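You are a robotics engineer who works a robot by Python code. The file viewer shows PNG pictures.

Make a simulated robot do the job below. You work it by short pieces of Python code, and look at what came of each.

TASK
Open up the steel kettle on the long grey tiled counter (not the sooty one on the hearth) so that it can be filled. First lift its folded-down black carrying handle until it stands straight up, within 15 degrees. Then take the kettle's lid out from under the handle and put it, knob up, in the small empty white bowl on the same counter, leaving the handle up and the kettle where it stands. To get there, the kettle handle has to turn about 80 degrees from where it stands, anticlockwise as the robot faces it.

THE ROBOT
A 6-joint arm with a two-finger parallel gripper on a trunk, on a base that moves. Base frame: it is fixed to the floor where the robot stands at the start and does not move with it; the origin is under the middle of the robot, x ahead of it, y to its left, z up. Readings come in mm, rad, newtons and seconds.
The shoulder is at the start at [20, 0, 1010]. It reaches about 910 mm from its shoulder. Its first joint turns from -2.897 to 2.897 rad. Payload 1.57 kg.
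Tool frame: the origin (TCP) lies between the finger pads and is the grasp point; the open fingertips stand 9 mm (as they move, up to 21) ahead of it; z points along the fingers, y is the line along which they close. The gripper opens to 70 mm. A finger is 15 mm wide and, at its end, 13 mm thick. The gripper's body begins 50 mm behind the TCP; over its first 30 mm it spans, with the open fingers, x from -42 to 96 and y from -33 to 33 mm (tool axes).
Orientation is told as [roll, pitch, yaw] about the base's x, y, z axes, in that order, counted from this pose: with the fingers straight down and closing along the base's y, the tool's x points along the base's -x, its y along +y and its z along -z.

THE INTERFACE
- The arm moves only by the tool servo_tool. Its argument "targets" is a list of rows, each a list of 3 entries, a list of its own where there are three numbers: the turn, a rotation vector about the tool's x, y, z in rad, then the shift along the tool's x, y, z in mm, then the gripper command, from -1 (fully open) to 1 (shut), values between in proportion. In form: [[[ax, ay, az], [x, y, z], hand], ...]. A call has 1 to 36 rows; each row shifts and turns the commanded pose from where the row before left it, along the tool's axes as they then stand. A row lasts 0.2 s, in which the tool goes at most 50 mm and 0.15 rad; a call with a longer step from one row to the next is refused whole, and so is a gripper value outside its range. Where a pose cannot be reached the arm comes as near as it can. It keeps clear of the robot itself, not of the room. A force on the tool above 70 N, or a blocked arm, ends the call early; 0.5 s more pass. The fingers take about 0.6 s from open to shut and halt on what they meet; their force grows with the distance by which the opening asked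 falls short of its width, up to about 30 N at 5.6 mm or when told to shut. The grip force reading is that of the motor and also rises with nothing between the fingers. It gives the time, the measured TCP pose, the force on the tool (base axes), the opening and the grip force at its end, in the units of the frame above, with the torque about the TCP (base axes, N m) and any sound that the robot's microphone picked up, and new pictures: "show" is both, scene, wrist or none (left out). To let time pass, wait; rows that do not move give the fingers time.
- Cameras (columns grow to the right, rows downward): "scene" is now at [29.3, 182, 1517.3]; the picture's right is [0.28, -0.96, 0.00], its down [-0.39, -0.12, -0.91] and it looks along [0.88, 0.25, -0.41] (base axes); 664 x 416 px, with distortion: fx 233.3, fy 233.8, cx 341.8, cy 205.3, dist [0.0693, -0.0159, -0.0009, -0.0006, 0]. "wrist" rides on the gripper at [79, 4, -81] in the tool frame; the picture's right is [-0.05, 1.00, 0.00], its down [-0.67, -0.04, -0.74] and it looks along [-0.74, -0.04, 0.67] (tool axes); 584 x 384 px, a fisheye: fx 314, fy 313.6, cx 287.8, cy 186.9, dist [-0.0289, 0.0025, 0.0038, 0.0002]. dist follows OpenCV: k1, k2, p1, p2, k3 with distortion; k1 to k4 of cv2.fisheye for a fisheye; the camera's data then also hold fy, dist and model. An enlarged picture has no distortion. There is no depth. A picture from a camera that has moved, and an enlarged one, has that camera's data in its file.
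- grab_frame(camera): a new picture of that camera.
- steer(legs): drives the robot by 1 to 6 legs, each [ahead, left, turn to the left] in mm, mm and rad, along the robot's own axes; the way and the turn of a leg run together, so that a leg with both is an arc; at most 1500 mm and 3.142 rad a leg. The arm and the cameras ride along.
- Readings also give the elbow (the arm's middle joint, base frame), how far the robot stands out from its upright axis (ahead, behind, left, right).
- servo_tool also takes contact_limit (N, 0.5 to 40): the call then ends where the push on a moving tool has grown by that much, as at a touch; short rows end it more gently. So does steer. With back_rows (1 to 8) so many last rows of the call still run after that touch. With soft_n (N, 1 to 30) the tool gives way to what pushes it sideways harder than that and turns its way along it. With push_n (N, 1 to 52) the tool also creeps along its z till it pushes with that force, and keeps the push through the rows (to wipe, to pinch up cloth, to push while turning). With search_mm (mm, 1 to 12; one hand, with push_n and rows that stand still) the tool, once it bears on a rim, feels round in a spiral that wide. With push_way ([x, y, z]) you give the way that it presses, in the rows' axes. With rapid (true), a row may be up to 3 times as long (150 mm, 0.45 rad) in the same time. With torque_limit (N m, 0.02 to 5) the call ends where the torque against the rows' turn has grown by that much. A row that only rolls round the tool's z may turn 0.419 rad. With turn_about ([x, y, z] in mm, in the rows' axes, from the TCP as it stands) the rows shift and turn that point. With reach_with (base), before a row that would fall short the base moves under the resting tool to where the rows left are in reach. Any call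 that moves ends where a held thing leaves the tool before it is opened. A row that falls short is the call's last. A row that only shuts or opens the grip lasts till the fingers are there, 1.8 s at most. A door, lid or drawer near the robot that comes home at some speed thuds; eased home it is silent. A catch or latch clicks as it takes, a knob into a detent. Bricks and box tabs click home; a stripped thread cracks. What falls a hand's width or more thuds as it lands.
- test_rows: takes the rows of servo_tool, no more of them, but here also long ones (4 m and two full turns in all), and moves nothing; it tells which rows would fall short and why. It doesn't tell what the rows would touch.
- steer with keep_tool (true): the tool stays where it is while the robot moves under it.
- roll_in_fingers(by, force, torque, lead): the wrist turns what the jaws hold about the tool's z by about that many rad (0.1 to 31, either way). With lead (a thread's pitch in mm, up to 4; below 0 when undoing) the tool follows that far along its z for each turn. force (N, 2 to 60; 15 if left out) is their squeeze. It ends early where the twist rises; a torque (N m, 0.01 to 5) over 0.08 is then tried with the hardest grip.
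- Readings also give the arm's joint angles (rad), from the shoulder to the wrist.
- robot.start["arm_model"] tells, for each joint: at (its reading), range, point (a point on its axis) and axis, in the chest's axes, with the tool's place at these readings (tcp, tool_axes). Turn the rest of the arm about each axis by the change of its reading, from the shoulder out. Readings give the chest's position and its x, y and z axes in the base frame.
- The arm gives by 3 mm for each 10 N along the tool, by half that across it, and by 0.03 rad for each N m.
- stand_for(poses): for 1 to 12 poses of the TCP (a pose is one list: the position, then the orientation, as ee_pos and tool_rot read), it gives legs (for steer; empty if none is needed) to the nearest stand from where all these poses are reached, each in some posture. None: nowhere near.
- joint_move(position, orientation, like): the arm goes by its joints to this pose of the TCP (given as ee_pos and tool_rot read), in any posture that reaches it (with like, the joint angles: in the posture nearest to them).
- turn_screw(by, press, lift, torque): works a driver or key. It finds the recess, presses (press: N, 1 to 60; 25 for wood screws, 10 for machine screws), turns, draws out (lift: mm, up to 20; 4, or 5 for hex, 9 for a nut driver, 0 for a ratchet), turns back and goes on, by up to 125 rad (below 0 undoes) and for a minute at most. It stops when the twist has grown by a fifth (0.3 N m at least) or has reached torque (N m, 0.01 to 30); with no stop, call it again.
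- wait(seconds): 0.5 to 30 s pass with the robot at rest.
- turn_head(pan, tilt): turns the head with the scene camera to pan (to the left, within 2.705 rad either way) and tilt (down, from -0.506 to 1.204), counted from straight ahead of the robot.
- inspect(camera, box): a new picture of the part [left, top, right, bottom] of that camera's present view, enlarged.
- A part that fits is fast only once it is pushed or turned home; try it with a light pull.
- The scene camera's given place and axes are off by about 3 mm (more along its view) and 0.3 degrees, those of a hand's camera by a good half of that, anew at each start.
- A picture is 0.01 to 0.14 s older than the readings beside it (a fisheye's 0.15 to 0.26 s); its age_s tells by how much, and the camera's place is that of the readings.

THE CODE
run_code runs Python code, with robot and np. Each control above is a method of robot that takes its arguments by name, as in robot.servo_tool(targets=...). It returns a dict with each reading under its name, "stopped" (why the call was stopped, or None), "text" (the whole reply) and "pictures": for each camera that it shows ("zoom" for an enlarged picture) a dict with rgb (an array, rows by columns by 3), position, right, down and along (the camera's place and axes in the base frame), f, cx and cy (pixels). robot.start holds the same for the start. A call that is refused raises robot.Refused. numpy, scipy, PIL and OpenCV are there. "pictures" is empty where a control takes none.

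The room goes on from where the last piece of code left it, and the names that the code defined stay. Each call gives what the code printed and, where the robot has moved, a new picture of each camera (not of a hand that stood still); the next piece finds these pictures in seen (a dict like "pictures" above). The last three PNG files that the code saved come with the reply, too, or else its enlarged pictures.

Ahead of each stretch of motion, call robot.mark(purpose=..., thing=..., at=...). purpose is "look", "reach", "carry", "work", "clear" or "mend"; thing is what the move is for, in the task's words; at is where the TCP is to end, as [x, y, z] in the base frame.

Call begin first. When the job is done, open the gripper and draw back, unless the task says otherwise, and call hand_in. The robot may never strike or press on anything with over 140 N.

Request:
begin()

```text
The code runs in /workdir/runs/start0.
clock: 0.0
ee_pos: [210.0, 335.1, 1162.7]
tool_rot: [-0.003, 0.0, 0.0]
ft_force: [-0.2, 0.1, 0.3]
moment: [-0.03, -0.03, 0.01]
grip_width: 69.7
finger_force: 0.0
joint angles: [-1.054, -0.038, 0.0, 1.765, 0.0, 1.415, 1.054]
elbow: [32.7, 20.6, 1374.0]
robot x, y, heading: [2.7, 1.2, -0.001]
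stands out: [327.0, 326.0, 388.0, 285.0]
chest position: [0.5, 1.7, 1008.1]
chest axes: [[1.0, 0.0, -0.0004], [0.0, 1.0, -0.0016], [0.0004, 0.0016, 1.0]]
head pan, tilt: [0.283, 0.419]
at 0 s; pictures: scene, wrist
```

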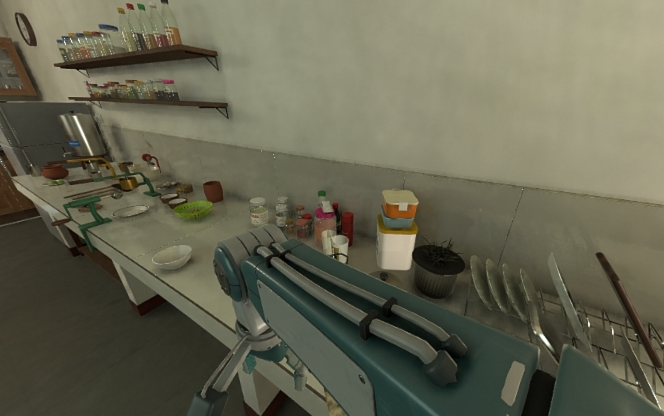

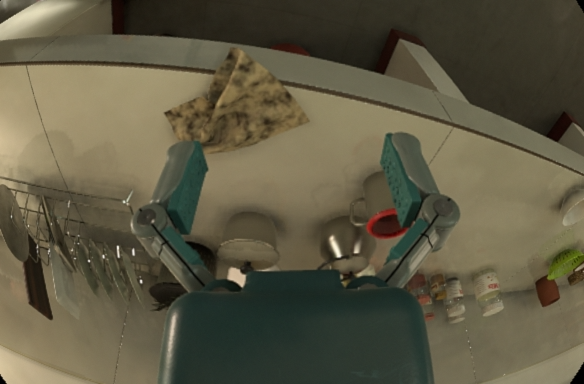

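```python
import numpy as np, cv2
from PIL import Image
s=robot.start
for k,v in s.items():
    if k=='pictures':
        for c,p in v.items():
            print(c,{kk:(vv if kk!='rgb' else vv.shape) for kk,vv in p.items()})
    else: print(k,v)
r=robot.inspect(camera='wrist',box=[280,150,430,290])
Image.fromarray(r['pictures']['zoom']['rgb']).save('a.png')
print(r['text'])
print({kk:(vv if kk!='rgb' else vv.shape) for kk,vv in r['pictures']['zoom'].items()})
r=robot.inspect(camera='scene',box=[230,170,470,320])
Image.fromarray(r['pictures']['zoom']['rgb']).save('b.png')
r=robot.inspect(camera='scene',box=[0,130,270,300])
Image.fromarray(r['pictures']['zoom']['rgb']).save('c.png')
```

```text
stopped None
text clock: 0.0
ee_pos: [210.0, 335.1, 1162.7]
tool_rot: [-0.003, 0.0, 0.0]
ft_force: [-0.2, 0.1, 0.3]
moment: [-0.03, -0.03, 0.01]
grip_width: 69.7
finger_force: 0.0
joint angles: [-1.054, -0.038, 0.0, 1.765, 0.0, 1.415, 1.054]
elbow: [32.7, 20.6, 1374.0]
robot x, y, heading: [2.7, 1.2, -0.001]
stands out: [327.0, 326.0, 388.0, 285.0]
chest position: [0.5, 1.7, 1008.1]
chest axes: [[1.0, 0.0, -0.0004], [0.0, 1.0, -0.0016], [0.0004, 0.0016, 1.0]]
head pan, tilt: [0.283, 0.419]
clock 0.0
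ee_pos [210.0, 335.1, 1162.7]
tool_rot [-0.003, 0.0, 0.0]
ft_force [-0.2, 0.1, 0.3]
moment [-0.03, -0.03, 0.01]
grip_width 69.7
finger_force 0.0
joint angles [-1.054, -0.038, 0.0, 1.765, 0.0, 1.415, 1.054]
elbow [32.7, 20.6, 1374.0]
robot x, y, heading [2.7, 1.2, -0.001]
stands out [327.0, 326.0, 388.0, 285.0]
chest position [0.5, 1.7, 1008.1]
chest axes [[1.0, 0.0, -0.0004], [0.0, 1.0, -0.0016], [0.0004, 0.0016, 1.0]]
head pan, tilt [0.283, 0.419]
scene {'position': array([  29.3,  182. , 1517.3]), 'right': array([ 0.2789, -0.9603,  0.0015]), 'down': array([-0.3912, -0.115 , -0.9131]), 'along': array([ 0.877 ,  0.2541, -0.4078]), 'f': 233.3, 'cx': 341.8, 'cy': 205.3, 'fy': 233.8, 'dist': array([ 0.0693, -0.0159, -0.0009, -0.0006,  0.    ]), 'model': 'radial', 'age_s': 0.049, 'rgb': (416, 664, 3)}
wrist {'position': array([ 129.6,  338.4, 1243.6]), 'right': array([ 0.0539,  0.9986, -0.0014]), 'down': array([ 0.6671, -0.0349,  0.7441]), 'along': array([ 0.743, -0.041, -0.668]), 'f': 314.0, 'cx': 287.8, 'cy': 186.9, 'fy': 313.6, 'dist': array([-0.0289,  0.0025,  0.0038,  0.0002]), 'model': 'fisheye', 'age_s': 0.214, 'rgb': (384, 584, 3)}
arm_model {'at': [-1.05348, -0.03892, 0.0, 1.7647, 0.00035, 1.41511, 1.05348], 'range': [[-2.86234, 2.86234], [-1.46608, 2.05949], [0.0, 0.0], [0.03491, 2.56563], [-2.86234, 2.86234], [-2.00713, 2.00713], [-3.00197, 3.00197]], 'point': [[19.6, -1.4, -166.4], [19.6, -1.7, 1.1], [17.4, -5.5, 109.7], [31.2, 18.5, 364.5], [90.1, 121.9, 384.6], [209.0, 331.0, 347.4], [209.0, 331.1, 277.4]], 'axis': [[0.0004, 0.0016, -1.0], [-0.8692, 0.4945, 0.0004], [0.0, 0.0, 0.0], [-0.8692, 0.4945, 0.0004], [0.4886, 0.859, -0.1529], [-0.8691, 0.4946, 0.0007], [0.0005, 0.0023, -1.0]], 'slides': [False, False, False, False, False, False, False], 'tcp': [209.1,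 331.4, 156.3], 'tool_axes': [[-1.0, -0.0001, -0.0005], [-0.0001, 1.0, 0.0023], [0.0005, 0.0023, -1.0]]}
3.45 times; it has an f, cx and cy of its own
{'position': array([ 129.6,  338.4, 1243.6]), 'right': array([ 0.0539,  0.9986, -0.0014]), 'down': array([ 0.6671, -0.0349,  0.7441]), 'along': array([ 0.743, -0.041, -0.668]), 'f': 1084.8, 'cx': 27.9, 'cy': 159.2, 'age_s': 0.214, 'rgb': (584, 584, 3)}
at 0 s; pictures: a.png, b.png, c.png
```

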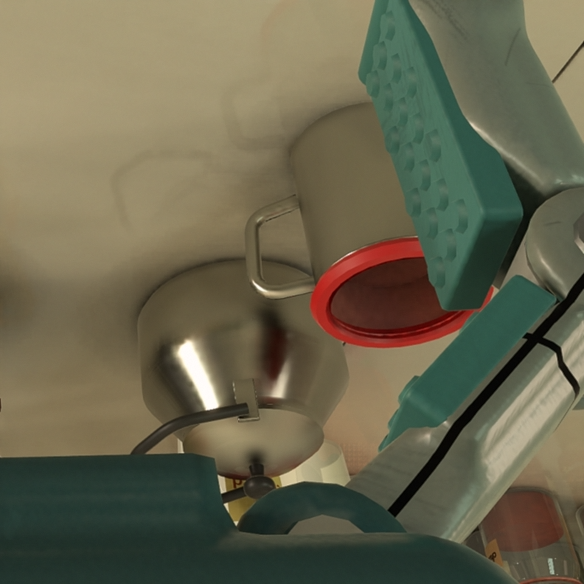

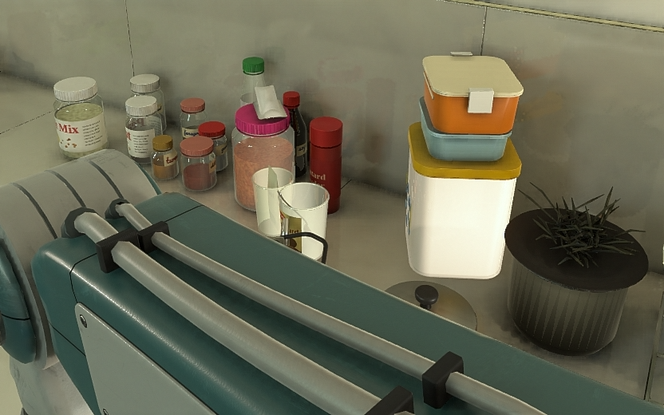

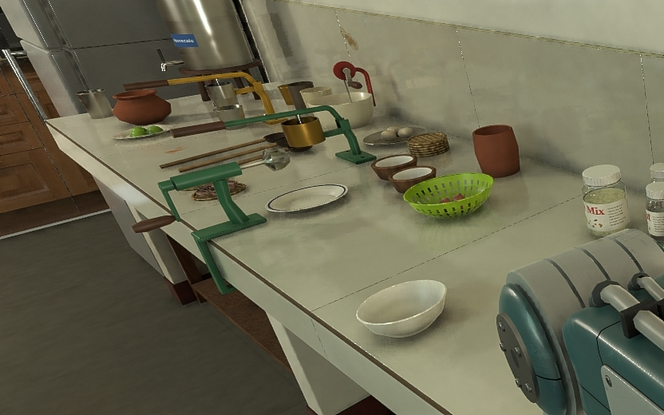

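```python
from scipy.spatial.transform import Rotation as Rot
np.set_printoptions(precision=3,suppress=True)
def ray(p,u,v):
    f=p['f'];fy=p.get('fy',f)
    K=np.array([[f,0,p['cx']],[0,fy,p['cy']],[0,0,1.]])
    pt=np.array([[[u,v]]],float)
    m=p.get('model')
    if m=='fisheye': x,y=cv2.fisheye.undistortPoints(pt,K,np.array(p['dist']))[0,0]
    elif m=='radial': x,y=cv2.undistortPoints(pt,K,np.array(p['dist']))[0,0]
    else: x,y=(u-p['cx'])/f,(v-p['cy'])/fy
    d=np.array(p['right'])*x+np.array(p['down'])*y+np.array(p['along'])
    return np.array(p['position'],float),d/np.linalg.norm(d)
def proj(p,P):
    P=np.atleast_2d(np.array(P,float))-np.array(p['position'])
    c=np.stack([P@p['right'],P@p['down'],P@p['along']],1)
    f=p['f'];fy=p.get('fy',f)
    K=np.array([[f,0,p['cx']],[0,fy,p['cy']],[0,0,1.]])
    m=p.get('model')
    if m=='fisheye': o=cv2.fisheye.projectPoints(c[:,None,:],np.zeros(3),np.zeros(3),K,np.array(p['dist']))[0][:,0]
    elif m=='radial': o=cv2.projectPoints(c,np.zeros(3),np.zeros(3),K,np.array(p['dist']))[0][:,0]
    else: o=np.stack([c[:,0]/c[:,2]*f+p['cx'],c[:,1]/c[:,2]*fy+p['cy']],1)
    return o
def onz(p,u,v,z):
    o,d=ray(p,u,v); return o+d*(z-o[2])/d[2]
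def tri(*obs):
    A=np.zeros((3,3));b=np.zeros(3);R=[]
    for p,u,v in obs:
        o,d=ray(p,u,v);M=np.eye(3)-np.outer(d,d);A+=M;b+=M@o;R.append((o,M))
    X=np.linalg.solve(A,b)
    return X,[round(float(np.linalg.norm(M@(X-o))),1) for o,M in R]
def zoom(cam,box,name=None):
    p=robot.inspect(camera=cam,box=[int(b) for b in box])['pictures']['zoom']
    if name: Image.fromarray(p['rgb']).save(name)
    return p
S0=s['pictures']['scene'];W0=s['pictures']['wrist']
za=zoom('wrist',[280,150,430,290])
zb=zoom('scene',[230,170,470,320])
zc=zoom('scene',[0,130,270,300])
zd=zoom('wrist',[400,150,584,340],'a.png')
ze=zoom('wrist',[150,170,320,310],'b.png')
zf=zoom('scene',[305,215,415,290],'c.png')
```

```text
at 0 s; pictures: a.png, b.png, c.png
```

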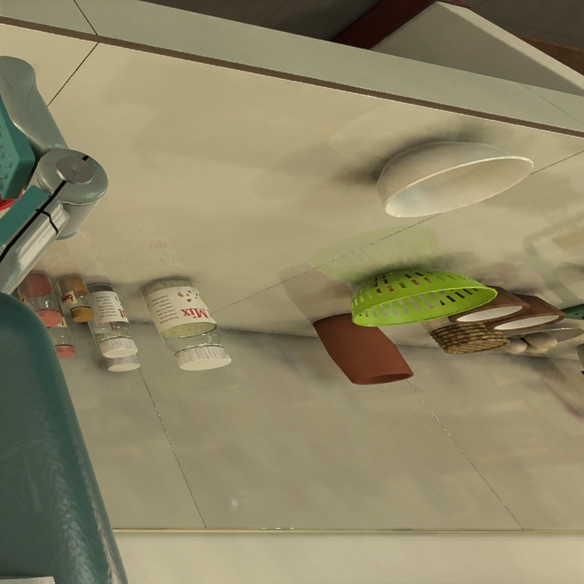

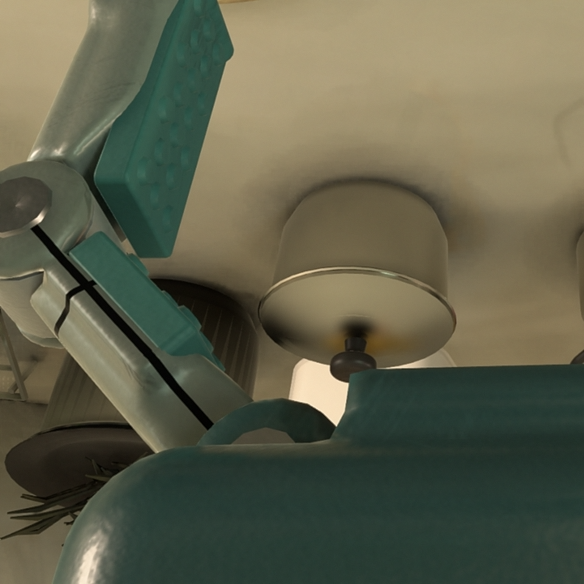

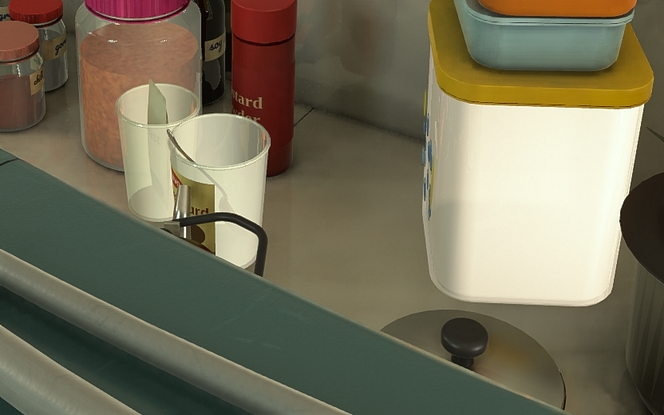

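```python
print('pot knob',tri((zf,464,335),(ze,353,367)))
print('mix lid',tri((zb,76,86),(zd,204,361)))
print('bowl rim ctr',tri((zc,401,301),(zd,459,186)))
print('green ctr',tri((zc,448,190),(zd,425,305)))
print('cup top',tri((zc,492,130),(zd,383,379)))
for z in (800,850,900):
    print(z,'edge',onz(W0,28,64,z),onz(W0,455,126,z),onz(zc,309,311,z),onz(zd,548,130,z))
    print('  kettle base near',onz(za,235,258,z),'mug',onz(za,350,105,z),'pot',onz(ze,365,178,z))
    print('  bowl',onz(zc,402,320,z))
```

```text
pot knob (array([701.266, 223.1  , 954.748]), [1.3, 1.3])
mix lid (array([1077.448,  988.316,  995.28 ]), [4.9, 4.9])
bowl rim ctr (array([ 643.079, 1116.379,  907.51 ]), [4.8, 4.8])
green ctr (array([1026.198, 1405.195,  918.331]), [5.9, 5.9])
cup top (array([1278.116, 1486.309,  985.163]), [5.1, 5.1])
800 edge [ 246.873 -163.986  800.   ] [464.288 642.293 800.   ] [ 677.13  1426.826  800.   ] [ 660.999 1358.996  800.   ]
  kettle base near [730.954 446.597 800.   ] mug [585.824 500.13  800.   ] pot [701.968 219.086 800.   ]
  bowl [ 707.169 1219.506  800.   ]
850 edge [ 233.654 -107.36   850.   ] [426.564 608.04  850.   ] [ 631.973 1340.054  850.   ] [ 601.103 1243.96   850.   ]
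  kettle base near [663.173 434.401 850.   ] mug [534.401 481.901 850.   ] pot [637.454 232.535 850.   ]
  bowl [ 659.917 1147.186  850.   ]
900 edge [220.436 -50.734 900.   ] [388.84  573.787 900.   ] [ 586.815 1253.282  900.   ] [ 541.207 1128.924  900.   ]
  kettle base near [595.392 422.206 900.   ] mug [482.978 463.672 900.   ] pot [572.94  245.983 900.   ]
  bowl [ 612.666 1074.866  900.   ]
at 0 s; pictures: none, as the robot has not moved
```

```python
robot.mark(purpose="look",thing="floor along the counter",at=[210,335,1163])
r=robot.turn_head(pan=1.35,tilt=0.95)
print(r['text'])
S1=r['pictures']['scene']
print({k:v for k,v in S1.items() if k!='rgb'})
Image.fromarray(S1['rgb']).resize((1328,832),Image.LANCZOS).save('a.png')
```

```text
clock: 1.7
ee_pos: [210.0, 335.4, 1162.8]
tool_rot: [-0.003, 0.0, 0.0]
ft_force: [0.1, -0.4, 0.1]
moment: [0.0, 0.01, -0.01]
grip_width: 69.7
finger_force: 0.1
joint angles: [-1.054, -0.038, 0.0, 1.763, 0.0, 1.417, 1.054]
elbow: [32.7, 20.6, 1374.0]
robot x, y, heading: [2.7, 1.2, -0.001]
stands out: [327.0, 326.0, 389.0, 285.0]
chest position: [0.5, 1.8, 1008.1]
chest axes: [[1.0, 0.0, -0.0004], [0.0, 1.0, -0.0017], [0.0004, 0.0017, 1.0]]
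head pan, tilt: [1.349, 0.949]
{'position': array([ -43.4,  227.2, 1472.4]), 'right': array([ 0.976, -0.219, -0.   ]), 'down': array([-0.179, -0.794, -0.581]), 'along': array([ 0.127,  0.567, -0.814]), 'f': 233.3, 'cx': 341.8, 'cy': 205.3, 'fy': 233.8, 'dist': array([ 0.069, -0.016, -0.001, -0.001,  0.   ]), 'model': 'radial', 'age_s': 0.051}
at 2 s; pictures: scene, wrist, a.png
```

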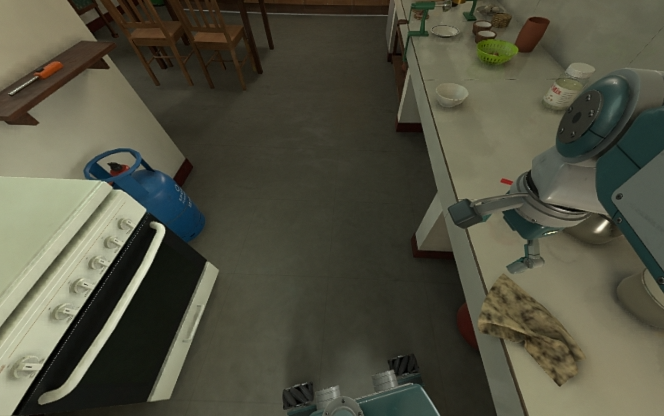

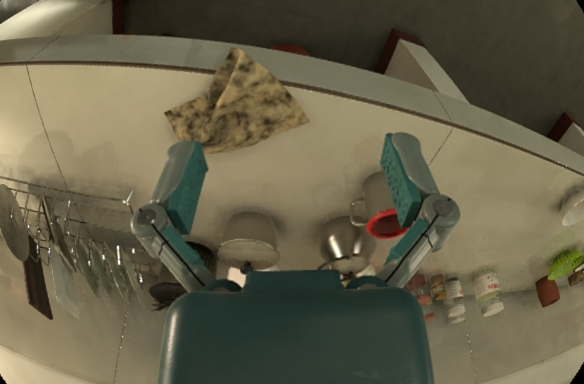

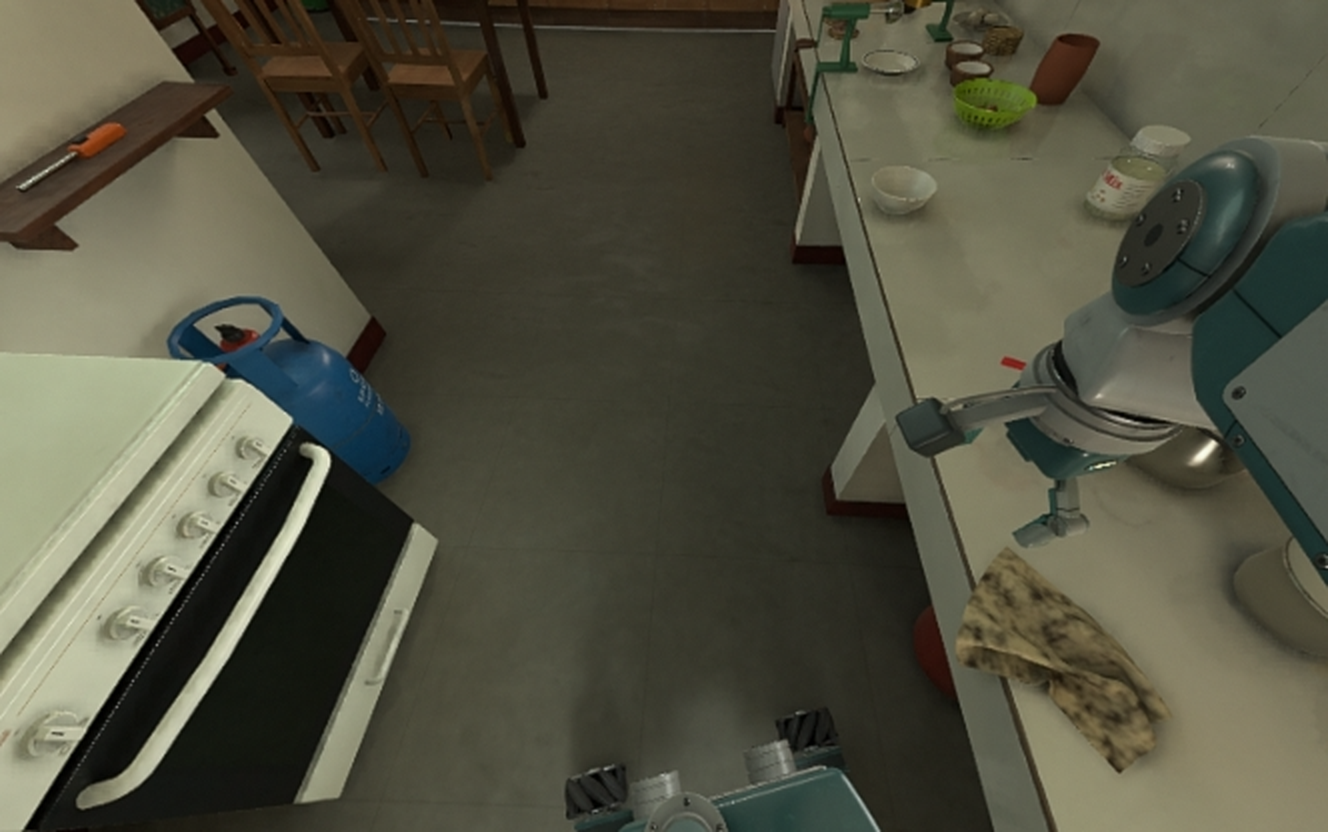

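```python
def P(u,v,z): return onz(S1,u/2-0.25,v/2-0.25,z)
a=np.radians(-15.4);n=np.array([np.cos(a),np.sin(a),0]);t=np.array([-np.sin(a),np.cos(a),0])
def show(nm,X): print(nm,X,'n %.0f t %.0f'%(X@n,X@t))
for nm,u,v,z in [('sup1 a',827,515,0),('sup1 b',823,478,0),('sup2',793,263,0),('oven a',438,542,0),('oven b',340,797,0),('oven handle',325,455,700),('oven handle2',210,755,700),('gas',410,440,50),('wheelF',805,712,100),('wheelF',830,710,100),('wheelR',567,778,100),('body',838,768,280),('red',915,640,130),('edge',1040,820,855),('edge',853,200,855),('edge',903,390,855),('edge lo',992,828,780),('edge lo',877,385,780)]:
    show(nm,P(u,v,z))
z1=zoom('scene',[400,60,500,140],'a.png')
z2=zoom('scene',[390,180,520,360],'b.png')
z3=zoom('wrist',[250,10,470,140],'c.png')
show('sup1 wrist',onz(W0,392,29,0));show('sup1 wrist',onz(W0,417,37,0))
```

```text
sup1 a [557.336 735.415   0.   ] n 342 t 857
sup1 b [598.009 865.997   0.   ] n 347 t 994
sup2 [ 909.161 2009.577    0.   ] n 343 t 2179
oven a [-686.271  926.534    0.   ] n -908 t 711
oven b [-847.668  341.785    0.   ] n -908 t 104
oven handle [-590.771  813.061  700.   ] n -785 t 627
oven handle2 [-631.656  371.295  700.   ] n -708 t 190
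gas [-787.243 1306.985   50.   ] n -1106 t 1051
wheelF [261.582 242.874 100.   ] n 188 t 304
wheelF [322.375 234.143 100.   ] n 249 t 311
wheelR [-310.205  247.125  100.   ] n -365 t 156
body [250.942 142.35  280.   ] n 204 t 204
red [587.167 328.369 130.   ] n 479 t 473
edge [282.562 108.644 855.   ] n 244 t 180
edge [ 568.682 1157.828  855.   ] n 241 t 1267
edge [416.336 619.194 855.   ] n 237 t 708
edge lo [267.996  98.629 780.   ] n 232 t 166
edge lo [431.475 688.34  780.   ] n 233 t 778
sup1 wrist [552.795 747.775   0.   ] n 334 t 868
sup1 wrist [580.964 866.466   0.   ] n 330 t 990
at 2 s; pictures: a.png, b.png, c.png
```

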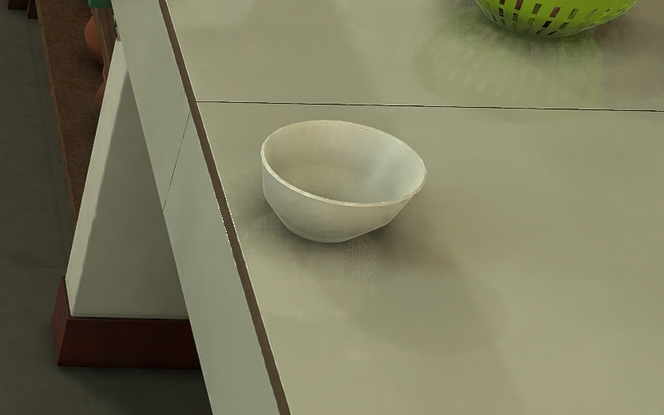

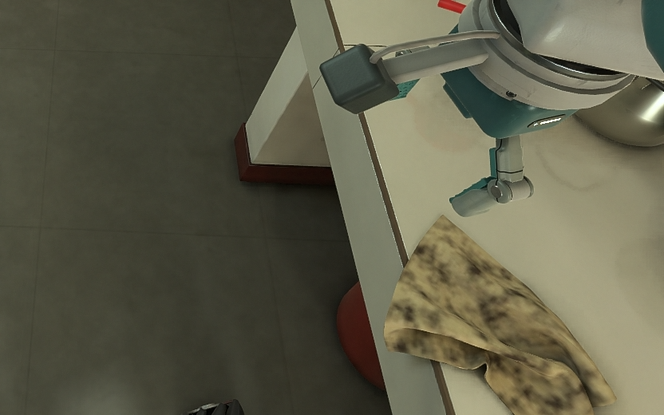

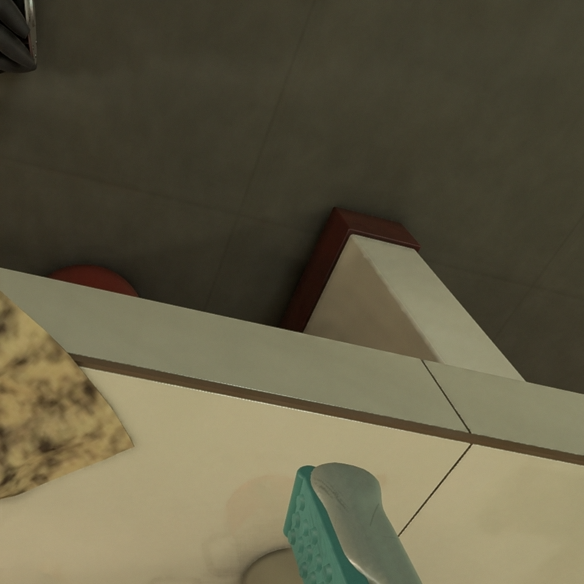

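```python
robot.mark(purpose="reach",thing="steel kettle on the counter",at=[430,903,1163])
r=robot.steer(legs=[[50,649,-0.268]])
print(r['text'],r['stopped'])
S2=r['pictures']['scene']
Image.fromarray(S2['rgb']).save('a.png')
uv=proj(S2,[640,1115,890])[0];print(uv)
zbowl2=zoom('scene',[uv[0]-56,uv[1]-35,uv[0]+56,uv[1]+35],'b.png')
```

```text
clock: 5.4
ee_pos: [417.6, 897.8, 1163.1]
tool_rot: [-0.002, -0.001, -0.253]
ft_force: [0.0, -0.4, 0.0]
moment: [0.01, 0.01, 0.01]
grip_width: 69.7
finger_force: 0.1
joint angles: [-1.049, -0.045, 0.0, 1.768, 0.002, 1.417, 1.049]
elbow: [163.7, 639.8, 1372.9]
robot x, y, heading: [131.8, 630.1, -0.252]
stands out: [351.0, 348.0, 387.0, 315.0]
chest position: [131.8, 631.2, 1008.4]
chest axes: [[0.9678, -0.2518, -0.0004], [0.2518, 0.9678, -0.0022], [0.001, 0.0021, 1.0]]
head pan, tilt: [1.349, 0.949] None
[445.383 195.501]
at 5 s; pictures: scene, wrist, a.png, b.png
```

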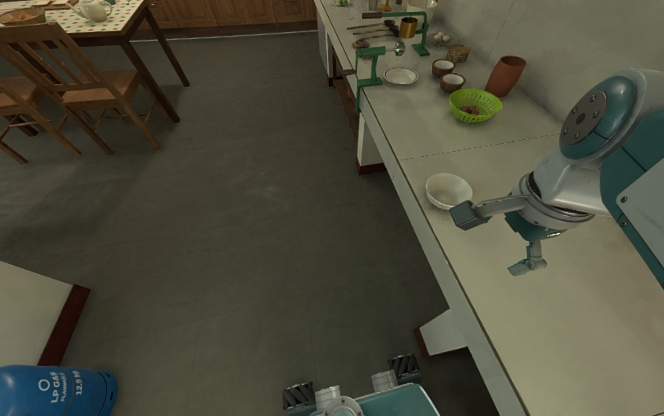

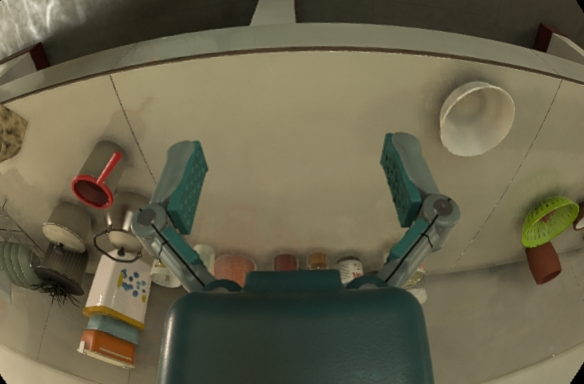

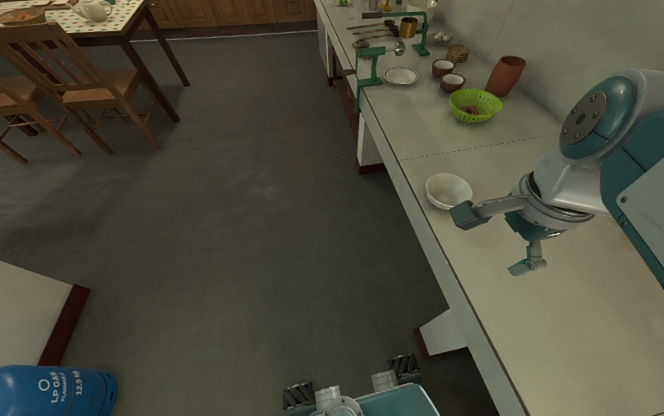

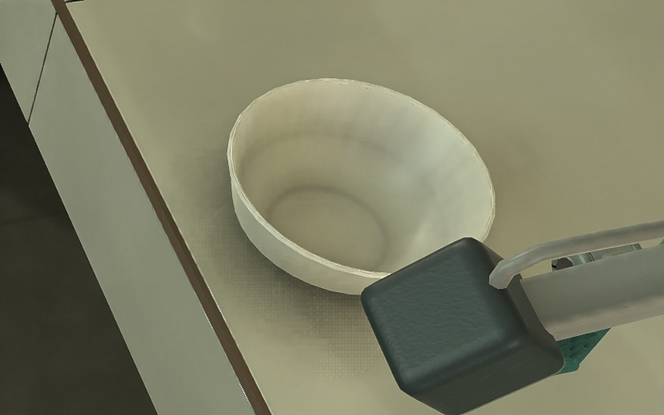

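```python
W2=seen['wrist']
zbw=zoom('wrist',[425,65,530,170],'a.png')
zkw=zoom('wrist',[70,175,170,275],'b.png')
zhand=zoom('scene',[440,170,610,280])
robot.mark(purpose="look",thing="steel kettle",at=[418,898,1163])
r=robot.turn_head(pan=-0.3,tilt=0.7)
S3=r['pictures']['scene']
print({k:v for k,v in S3.items() if k!='rgb'})
uv=proj(S3,[730,430,950])[0];print(uv)
zk3=zoom('scene',[uv[0]-56,uv[1]-35,uv[0]+56,uv[1]+35],'c.png')
```

```text
{'position': array([ 184.2,  751.1, 1492.3]), 'right': array([-0.527, -0.85 ,  0.002]), 'down': array([-0.548,  0.339, -0.765]), 'along': array([ 0.649, -0.404, -0.644]), 'f': 233.3, 'cx': 341.8, 'cy': 205.3, 'fy': 233.8, 'dist': array([ 0.069, -0.016, -0.001, -0.001,  0.   ]), 'model': 'radial', 'age_s': 0.049}
[337.354 207.267]
at 8 s; pictures: scene, wrist, a.png, b.png, c.png
```

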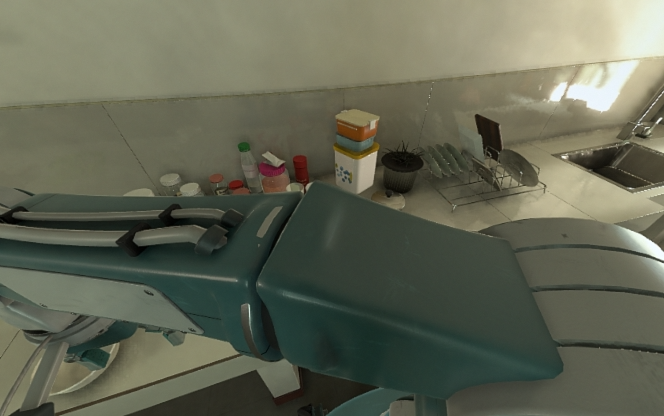

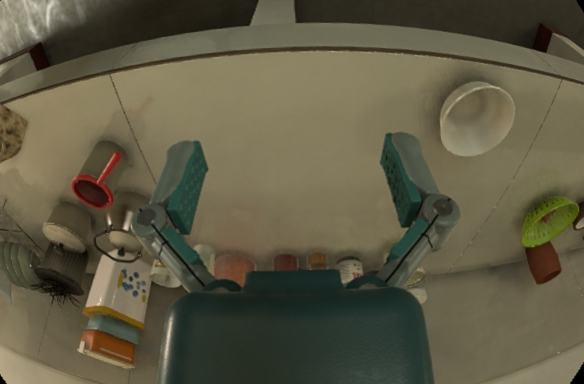

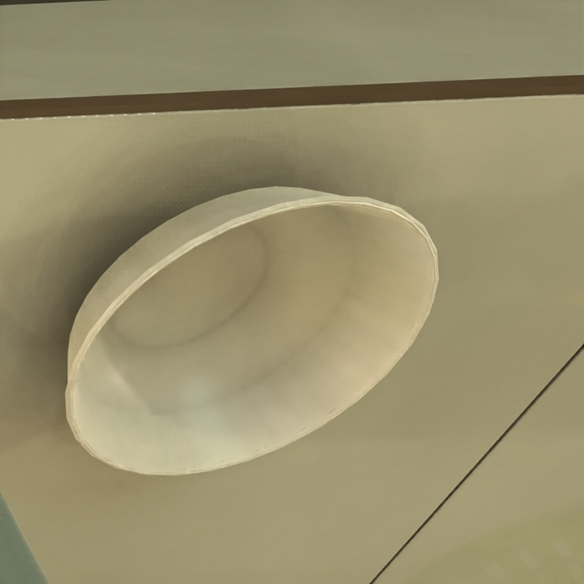

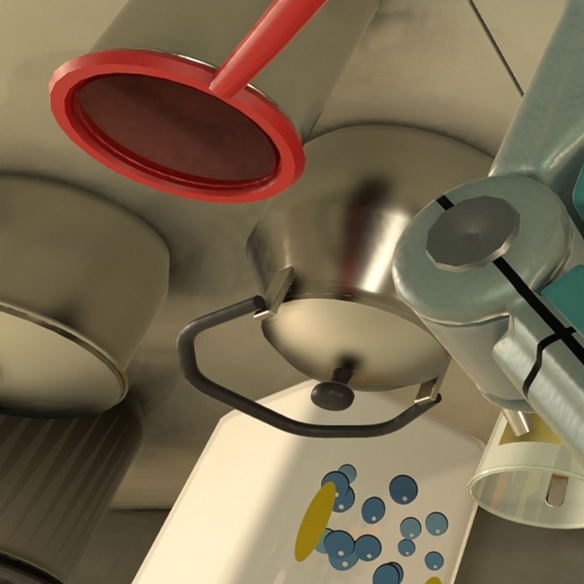

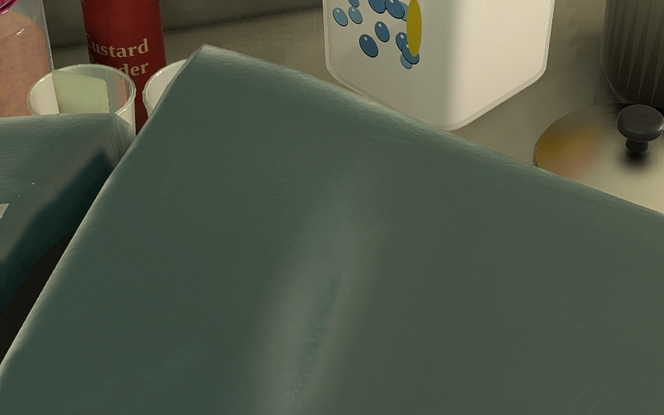

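```python
zk2=zoom('wrist',[88,212,148,272],'a.png')
def crop(p,box,sc,name):
    im=Image.fromarray(p['rgb']).crop(box);im=im.resize((im.width*sc,im.height*sc),Image.BICUBIC);im.save(name)
crop(za,(120,340,360,520),4,'b.png')
crop(zf,(130,160,290,290),5,'c.png')
print('near hinge',tri((za,247,409),(zkw,258,303)))
print('knob',tri((za,258,487),(zkw,332,394)))
print('spout',tri((zf,185,188),(zkw,524,432)))
print('pot knob',tri((zf,464,335),(ze,353,367),(zk3,640,120)))
print('mug top',tri((za,403,292),(zkw,176,128)))
print('seam',tri((z3,472,443),(W2,111,74)))
```

```text
near hinge (array([678.138, 430.53 , 943.835]), [0.5, 0.5])
knob (array([727.611, 438.64 , 966.273]), [0.1, 0.1])
spout (array([837.713, 453.054, 932.849]), [2.2, 2.2])
pot knob (array([694.316, 223.463, 958.805]), [1.7, 2.1, 1.0])
mug top (array([570.506, 494.868, 942.802]), [0.9, 0.9])
seam (array([432.51 , 608.576, 846.51 ]), [0.7, 0.7])
at 8 s; pictures: a.png, b.png, c.png
```

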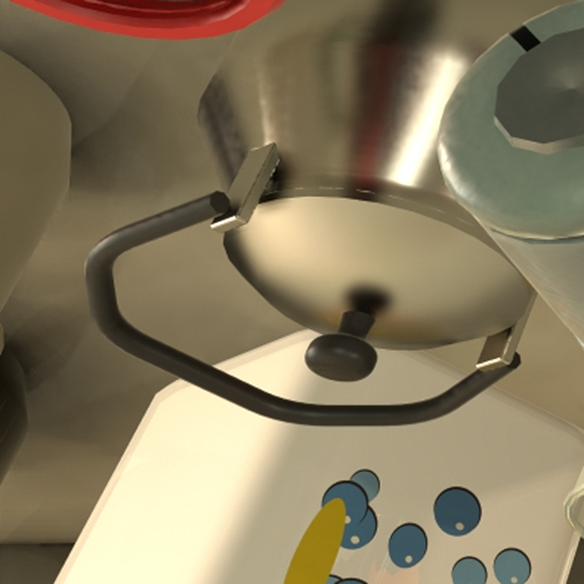

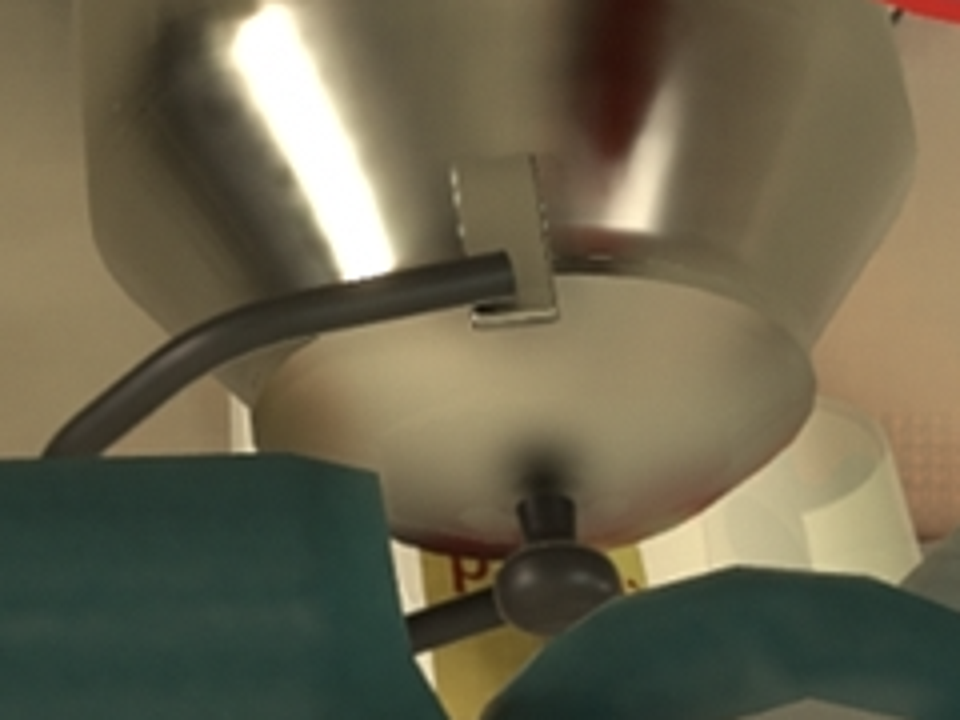

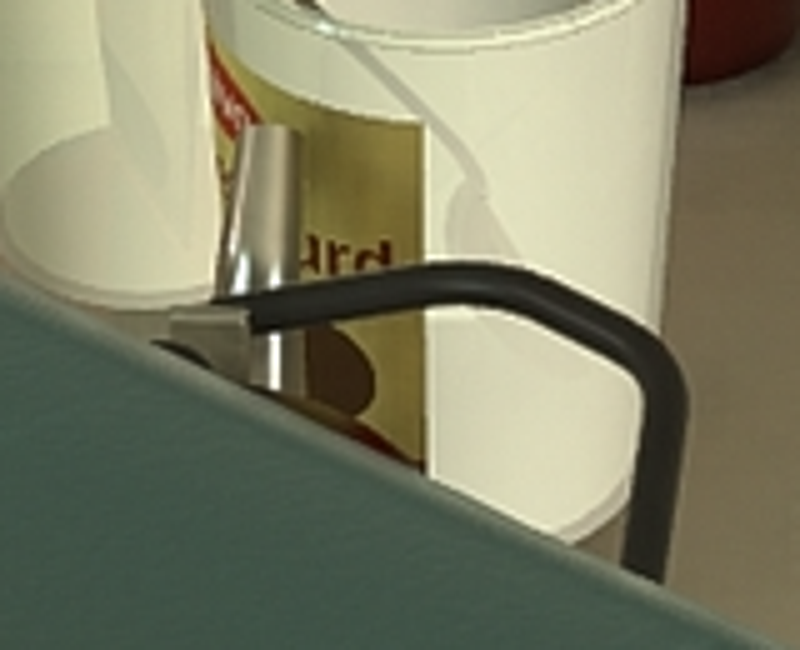

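```python
from scipy.optimize import least_squares
def hpts(q,e=None):
    cx,cy,cz,psi,w,h1,h2,w2,e0,w1=q
    e=e0 if e is None else e
    A=np.array([np.cos(psi),np.sin(psi),0]);L=np.array([-np.sin(psi),np.cos(psi),0])
    U=-L*np.cos(e)+np.array([0,0,1.])*np.sin(e);C=np.array([cx,cy,cz])
    return np.array([C-w*A,C-w1*A+h1*U,C-w2*A+h2*U,C+w2*A+h2*U,C+w1*A+h1*U,C+w*A])
obs=[(zk2,0,219,204),(zk2,1,97,253),(zk2,2,106,328),(zk2,3,286,414),(zk2,4,422,417),(zk2,5,512,360),
     (za,0,247.5,408.5),(za,1,177,422),(zf,4,229,215),(zf,3,264,234),(zf,5,173,223)]
def rerr(p,X,u,v):
    o,d=ray(p,u,v);return np.cross(d,X-o)
def res(q):
    H=hpts(q);r=[rerr(p,H[i],u,v)*(0.4 if p is zf else 1) for p,i,u,v in obs]
    r.append([(q[0]-727.6)*.5,(q[1]-438.6)*.5,(q[4]-q[9])*.5])
    return np.concatenate(r)
f=least_squares(res,[728,438,944,0.16,50,45,70,30,0.17,50]);q=f.x
print(q,np.degrees(q[[3,8]]),f.fun.reshape(-1,3));print(hpts(q))
def fitcirc(obs,x0):
    def rs(x):
        return [np.linalg.norm(onz(p,u,v,x[2])[:2]-x[:2])-x[3] for p,pts in obs for u,v in pts]
    f=least_squares(rs,x0);return f.x,np.round(f.fun,1)
rimw=[(66,405),(77,355),(125,288),(200,232),(300,199),(365,198),(420,225),(438,270),(412,340),(335,417),(240,463),(170,475),(100,461)]
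rims=[(228,155),(245,107),(300,80),(370,84),(440,115),(485,170),(494,215),(300,254),(250,209),(360,275)]
rim1=[(261,152),(285,126),(335,120),(390,135),(426,172),(405,200),(355,206),(295,189)]
rimd=[(385,209),(405,217),(460,208),(515,185),(534,163),(510,155),(450,166),(400,192)]
print('rim',fitcirc([(zbw,rimw),(zbowl2,rims),(z1,rim1),(zd,rimd)],[640,1115,905,65]))
print('rim w only',fitcirc([(zbw,rimw),(zd,rimd)],[640,1115,905,65]))
botw=[(110,322),(125,342),(165,348),(215,329),(255,292),(268,255),(255,228)]
bots=[(268,215),(285,193),(320,188),(360,203),(385,235),(383,258)]
print('bottom',fitcirc([(zbw,botw),(zbowl2,bots)],[640,1115,855,35]))
lid1=[(224,240),(250,290),(300,325),(400,350),(460,345),(310,197),(400,208),(470,236)]
lid2=[(120+x/4,340+y/4) for x,y in [(255,420),(300,345),(600,275),(720,290),(815,375),(780,455),(680,520),(450,555)]]
print('lid',fitcirc([(zk2,lid1),(za,lid2)],[728,438,940,45]))
```

```text
[731.231 438.759 942.01    0.148  51.722  40.918  70.195  30.324   0.172
  55.383] [8.495 9.849] [[ 0.774  0.747 -0.355]
 [ 1.045  0.621  0.08 ]
 [ 0.102  0.173 -0.204]
 [-0.238  0.106 -0.552]
 [ 0.415  0.765 -0.71 ]
 [-0.503 -0.419 -0.069]
 [-0.072 -0.127 -0.17 ]
 [-0.33  -1.021 -0.801]
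 [ 0.915 -0.882  0.878]
 [ 0.895 -1.107  0.8  ]
 [ 0.919 -1.369  0.573]
 [ 1.815  0.079 -1.83 ]]
[[680.076 431.119 942.01 ]
 [682.411 390.706 949.009]
 [711.455 365.877 954.017]
 [771.439 374.836 954.017]
 [791.961 407.068 949.009]
 [782.385 446.399 942.01 ]]
rim (array([ 654.641, 1126.387,  902.718,   68.689]), array([-3.4, -3.3, -1.7,  0.1,  0.2,  0.9,  1.8,  3. ,  3.2,  3.8,  2.2,
        0.2, -1.7, -2.8, -2.3, -1.9, -1.7,  0.3,  0.2,  1.8,  0.1, -2.4,
        0.4, -4.4, -8. , -6. , -3. ,  3.4,  7.3,  6.2,  0.6, -5.7, -1.5,
        4.5,  5.4,  3.3,  3.6,  4.4, -7.3]))
rim w only (array([ 653.702, 1129.862,  902.929,   69.162]), array([-0.2, -0.5, -0.2,  0.2, -1.5, -1.9, -2. , -1.1, -0.6,  1.4,  1.7,
        1.3,  0.9, -2.9, -1.4,  1.4,  0.8, -0.2,  2.5,  6.2, -3.8]))
bottom (array([ 614.364, 1102.576,  902.228,   29.013]), array([-0.8, -0.3,  0.2,  0.1, -0.1, -0.3, -0.3,  0.5,  0.4, -0.3, -0.2,
        0.5,  0.7]))
lid (array([730.846, 438.62 , 938.977,  43.309]), array([-2.6, -1. ,  3.2,  3. , -1. , -0.4,  0.5, -0.2, -3.1,  0.3,  1.7,
        2.7, -0.2, -2.1, -0.9,  0.2]))
at 8 s; pictures: none, as the robot has not moved
```

```python
ZC=847
print('container',onz(zf,445,300,ZC),onz(zf,605,303,ZC),onz(zf,423,225,ZC),onz(zk3,450,130,ZC),onz(zk3,328,70,ZC),onz(zk3,545,75,ZC))
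zt=zoom('scene',[300,95,420,205],'a.png')
zt2=zoom('wrist',[60,240,180,380],'b.png')
print('glass',onz(zf,220,262,ZC),onz(zf,150,222,ZC))
R0=np.diag([-1.,1,-1])
def Rof(rpy): return Rot.from_euler('xyz',rpy).as_matrix()@R0
def rpyof(R): return Rot.from_matrix(R@R0.T).as_euler('xyz')
am=s['arm_model']
def fk(qj,st):
    T=np.eye(4);pts=[]
    for i in range(7):
        ax=np.array(am['axis'][i]);p=np.array(am['point'][i])
        pts.append(T[:3,:3]@p+T[:3,3])
        if np.linalg.norm(ax)<.5: continue
        Ri=Rot.from_rotvec(ax/np.linalg.norm(ax)*(qj[i]-am['at'][i])).as_matrix()
        M=np.eye(4);M[:3,:3]=Ri;M[:3,3]=p-Ri@p;T=T@M
    Cc=np.array(st['chest axes']).T;c=np.array(st['chest position'])
    return Cc@(T[:3,:3]@am['tcp']+T[:3,3])+c,Cc@T[:3,:3]@np.array(am['tool_axes']).T,np.array([Cc@p+c for p in pts])
def ik(p,R,q0,st):
    def rs(x):
        a,b,_=fk(x,st);return np.r_[a-p,200*Rot.from_matrix(b@R.T).as_rotvec(),x[2]]
    f=least_squares(rs,q0);return f.x,np.linalg.norm(f.fun)
st=r
print(fk(st['joint angles'],st)[:2],st['ee_pos'],Rof(st['tool_rot']))
Z=np.array([0,0,1.])
def frame(q):
    psi=q[3];return np.array(q[:3]),np.array([np.cos(psi),np.sin(psi),0]),np.array([-np.sin(psi),np.cos(psi),0])
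def hpose(q,e,phi,lean,back=10):
    C,A,L=frame(q);U=-L*np.cos(e)+Z*np.sin(e)
    B=-L*np.sin(phi)+Z*np.cos(phi);y=L*np.cos(phi)+Z*np.sin(phi)
    B=B*np.cos(lean)-A*np.sin(lean);z=-B
    return C+q[6]*U+back*B,np.stack([np.cross(y,z),y,z],1)
def kpose(K,H,th,back=10):
    B=H*np.sin(th)+Z*np.cos(th);x=-H*np.cos(th)+Z*np.sin(th);z=-B
    return K+back*B,np.stack([x,np.cross(z,x),z],1)
d=np.radians
C,A,L=frame(q)
for lean in (0,20):
  qq=np.array(st['joint angles']);qq[0]=0.2;qq[6]=0
  for k in range(0,81,20):
    p,R=hpose(q,d(10+k),d(35-k),d(lean));qq,e=ik(p,R,qq,st);print(lean,k,p,qq,round(e,1),fk(qq,st)[2][5])
p,R=kpose(np.array([730,438.7,965]),L,d(45));qq,e=ik(p,R,qq,st);print('knob',p,qq,e,fk(qq,st)[2][5])
for az in (0,30,60,90):
    H=Rot.from_rotvec(Z*d(az)).apply(L)
    p,R=kpose(np.array([652,1127,900]),H,d(45));q2,e=ik(p,R,qq,st);print('bowl',az,p,q2,round(e,1),fk(q2,st)[2][[3,5]])
```

```text
container [864.657 249.009 847.   ] [896.183 128.452 847.   ] [957.117 280.191 847.   ] [866.322 245.312 847.   ] [984.097 283.796 847.   ] [886.218 138.575 847.   ]
glass [860.52  431.847 847.   ] [895.805 504.829 847.   ]
(array([ 417.804,  899.723, 1164.344]), array([[-0.968,  0.252, -0.   ],
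       [ 0.252,  0.968, -0.   ],
       [ 0.   , -0.   , -1.   ]])) [417.8, 902.0, 1162.6] [[-0.968  0.25  -0.   ]
 [ 0.25   0.968 -0.004]
 [-0.001 -0.004 -1.   ]]
0 0 [742.29  364.715 962.391] [ 0.29   1.2    0.     0.439  0.483  1.886 -0.631] 0.0 [ 758.506  256.263 1118.893]
0 20 [740.593 376.075 986.767] [ 0.208  0.908  0.     0.854  0.214  1.532 -0.635] 0.0 [ 747.926  327.104 1171.339]
0 40 [ 737.767  394.995 1005.745] [ 0.095  0.721  0.     1.123 -0.08   1.256 -0.474] 0.0 [ 735.338  411.423 1196.124]
0 60 [ 734.153  419.194 1017.036] [-0.038  0.609 -0.     1.334 -0.464  1.082 -0.168] 0.0 [ 722.258  499.049 1190.248]
0 80 [ 730.186  445.752 1019.277] [-0.174  0.576  0.     1.494 -0.902  1.071  0.227] 0.0 [ 710.256  579.402 1154.413]
20 0 [738.856 364.552 961.897] [ 0.349  0.902  0.     1.043  0.69   1.399 -0.835] 0.0 [ 689.445  252.971 1108.954]
20 20 [737.187 375.724 986.185] [ 0.268  0.709  0.     1.249  0.469  1.103 -0.822] 0.0 [ 679.429  320.037 1159.624]
20 40 [ 734.392  394.438 1005.144] [ 0.155  0.552  0.     1.447  0.155  0.807 -0.662] 0.0 [ 667.462  400.206 1184.048]
20 60 [ 730.808  418.437 1016.489] [ 0.018  0.451  0.     1.624 -0.407  0.598 -0.214] 0.0 [ 654.987  483.82  1179.266]
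20 80 [ 726.866  444.825 1018.85 ] [-0.126  0.426 -0.     1.767 -1.153  0.64   0.442] 0.0 [ 643.488  560.775 1145.832]
knob [728.955 445.693 972.071] [-0.173  0.631  0.     1.544 -0.952  1.007 -1.246] 2.8446872835127173e-13 [ 709.085  579.343 1107.215]
bowl 0 [ 650.955 1133.993  907.071] [-1.196  1.408  0.     0.21  -0.611  1.86  -0.922] 60.4 [[ 364.28   918.616 1030.73 ]
 [ 575.7   1209.17  1051.705]]
bowl 30 [ 647.599 1132.534  907.071] [-1.234  1.42  -0.     0.21  -0.756  1.702 -1.308] 12.0 [[ 353.047  926.754 1026.219]
 [ 553.362 1225.35  1042.743]]
bowl 60 [ 645.421 1129.592  907.071] [-1.238  1.02   0.     1.009 -0.883  1.108 -1.369] 0.0 [[ 332.502  898.1   1166.594]
 [ 519.751 1179.209 1042.218]]
bowl 90 [ 645.007 1125.955  907.071] [-1.182  0.828 -0.     1.386 -1.082  0.598 -1.533] 0.0 [[ 325.85   858.695 1226.419]
 [ 511.374 1106.093 1042.225]]
at 8 s; pictures: a.png, b.png
```

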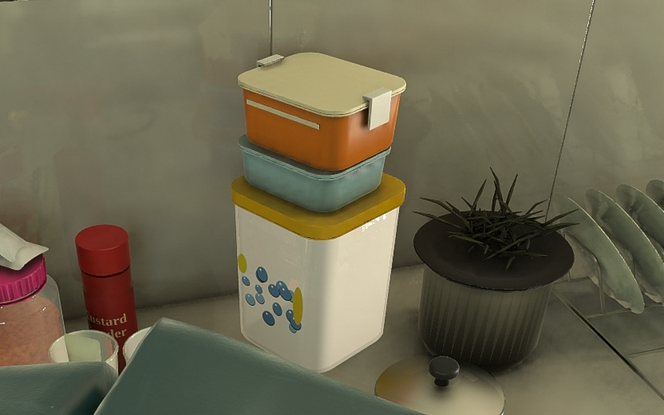

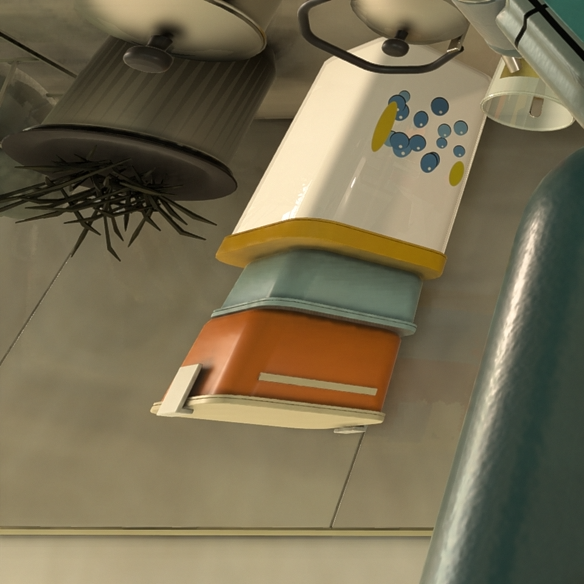

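```python
from scipy.spatial.transform import Slerp
def cur(st): return np.array(st['ee_pos'],float),Rof(st['tool_rot'])
def rows_of(p0,R0_,poses):
    rows=[];p,R=p0,R0_
    for pp,RR,g in poses:
        rows.append([[float(x) for x in Rot.from_matrix(R.T@RR).as_rotvec()],[float(x) for x in R.T@(pp-p)],float(g)]);p,R=pp,RR
    return rows
def bez(Ps,u):
    Ps=[np.array(x,float) for x in Ps]
    while len(Ps)>1: Ps=[a*(1-u)+b*u for a,b in zip(Ps[:-1],Ps[1:])]
    return Ps[0]
def prof(N,ramp=3):
    w=np.array([min(1,(i+1)/(ramp+1),(N-i)/(ramp+1)) for i in range(N)]);return np.clip(np.cumsum(w)/w.sum(),0,1)
def curve(Ps,Ra,Rb,ga,gb,N,ramp=3,rw=(0,1)):
    us=np.linspace(0,1,300);X=np.array([bez(Ps,u) for u in us]);sl=np.r_[0,np.cumsum(np.linalg.norm(np.diff(X,axis=0),axis=1))];sl/=sl[-1]
    S=Slerp([0,1],Rot.from_matrix([Ra,Rb]));out=[]
    for a in prof(N,ramp):
        b=float(np.clip((a-rw[0])/(rw[1]-rw[0]),0,1))
        out.append((bez(Ps,np.interp(a,sl,us)),S(b).as_matrix(),ga+(gb-ga)*a))
    return out
def gw(w): return 1-2*w/70
def chk(rows): print('n',len(rows),'max step',max(np.linalg.norm(x[1]) for x in rows),'max turn',max(np.linalg.norm(x[0]) for x in rows))
LEAN=d(10);PHI0=d(35)
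p0,Ra=cur(st)
pre,Rb=hpose(q,q[8],PHI0,LEAN,back=65)
poses=curve([p0,[560,640,1165],[705,335,1130],pre],Ra,Rb,-1,gw(38),20)
rows=rows_of(p0,Ra,poses);chk(rows)
tr=robot.test_rows(targets=rows);print(tr['text'])
```

```text
n 20 max step 41.281488679160965 max turn 0.04243808739136809
every row is in reach
at 8 s; pictures: scene, wrist
```

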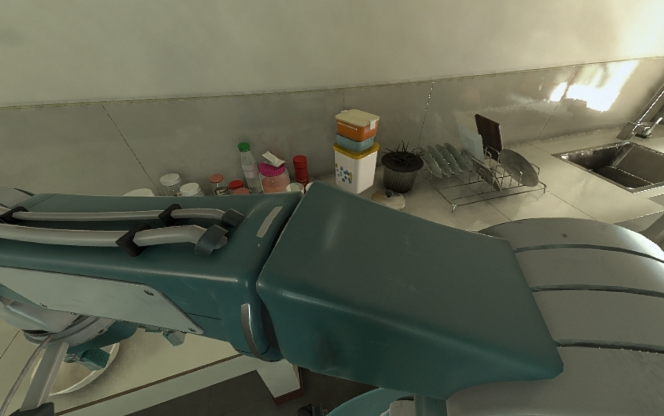

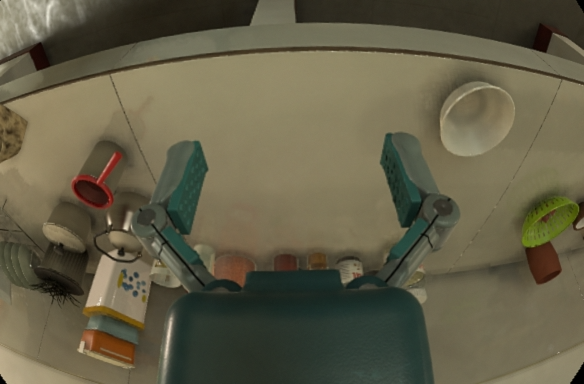

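```python
robot.mark(purpose="reach",thing="kettle's black carrying handle",at=[float(x) for x in pre])
st=robot.servo_tool(targets=rows)
print(st['text'],st['stopped']);print(pre,rpyof(Rb))
W4=robot.grab_frame(camera='wrist')['pictures']['wrist']
def overlay(p,name,polys,sc=2):
    im=cv2.resize(np.ascontiguousarray(p['rgb']),None,fx=sc,fy=sc,interpolation=cv2.INTER_CUBIC)
    for X in polys:
        uv=(proj(p,X)+.5)*sc-.5
        cv2.polylines(im,[np.round(uv).astype(np.int32)],False,(0,255,0),1)
        if len(uv)<12:
            for a in uv: cv2.circle(im,tuple(int(round(b)) for b in a),3,(255,0,0),-1)
    Image.fromarray(im).save(name)
K=np.array([729,438.7,965.5])
overlay(W4,'a.png',[hpts(q),[K]])
uv=proj(S3,[730,420,930])[0]
zk4=zoom('scene',[uv[0]-56,uv[1]-35,uv[0]+56,uv[1]+35]);overlay(zk4,'b.png',[hpts(q),[K],[st['ee_pos']]])
```

```text
clock: 12.7
ee_pos: [734.4, 328.7, 1006.5]
tool_rot: [0.623, -0.143, 0.042]
ft_force: [0.0, 0.4, 0.1]
moment: [0.0, 0.01, 0.01]
grip_width: 39.1
finger_force: 0.0
joint angles: [0.37, 1.075, 0.0, 0.564, 0.574, 1.785, -0.668]
elbow: [422.5, 430.4, 1149.8]
joints allow a turn about the tool's z of: [3.665, -2.269]
robot x, y, heading: [132.6, 627.5, -0.257]
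stands out: [723.0, 346.0, 328.0, 315.0]
chest position: [131.4, 629.2, 1008.7]
chest axes: [[0.9678, -0.2517, -0.0018], [0.2517, 0.9678, 0.0003], [0.0017, -0.0007, 1.0]]
head pan, tilt: [-0.3, 0.7] None
[ 735.707  332.376 1006.453] [ 0.618 -0.143  0.047]
at 13 s; pictures: scene, wrist, a.png, b.png
```

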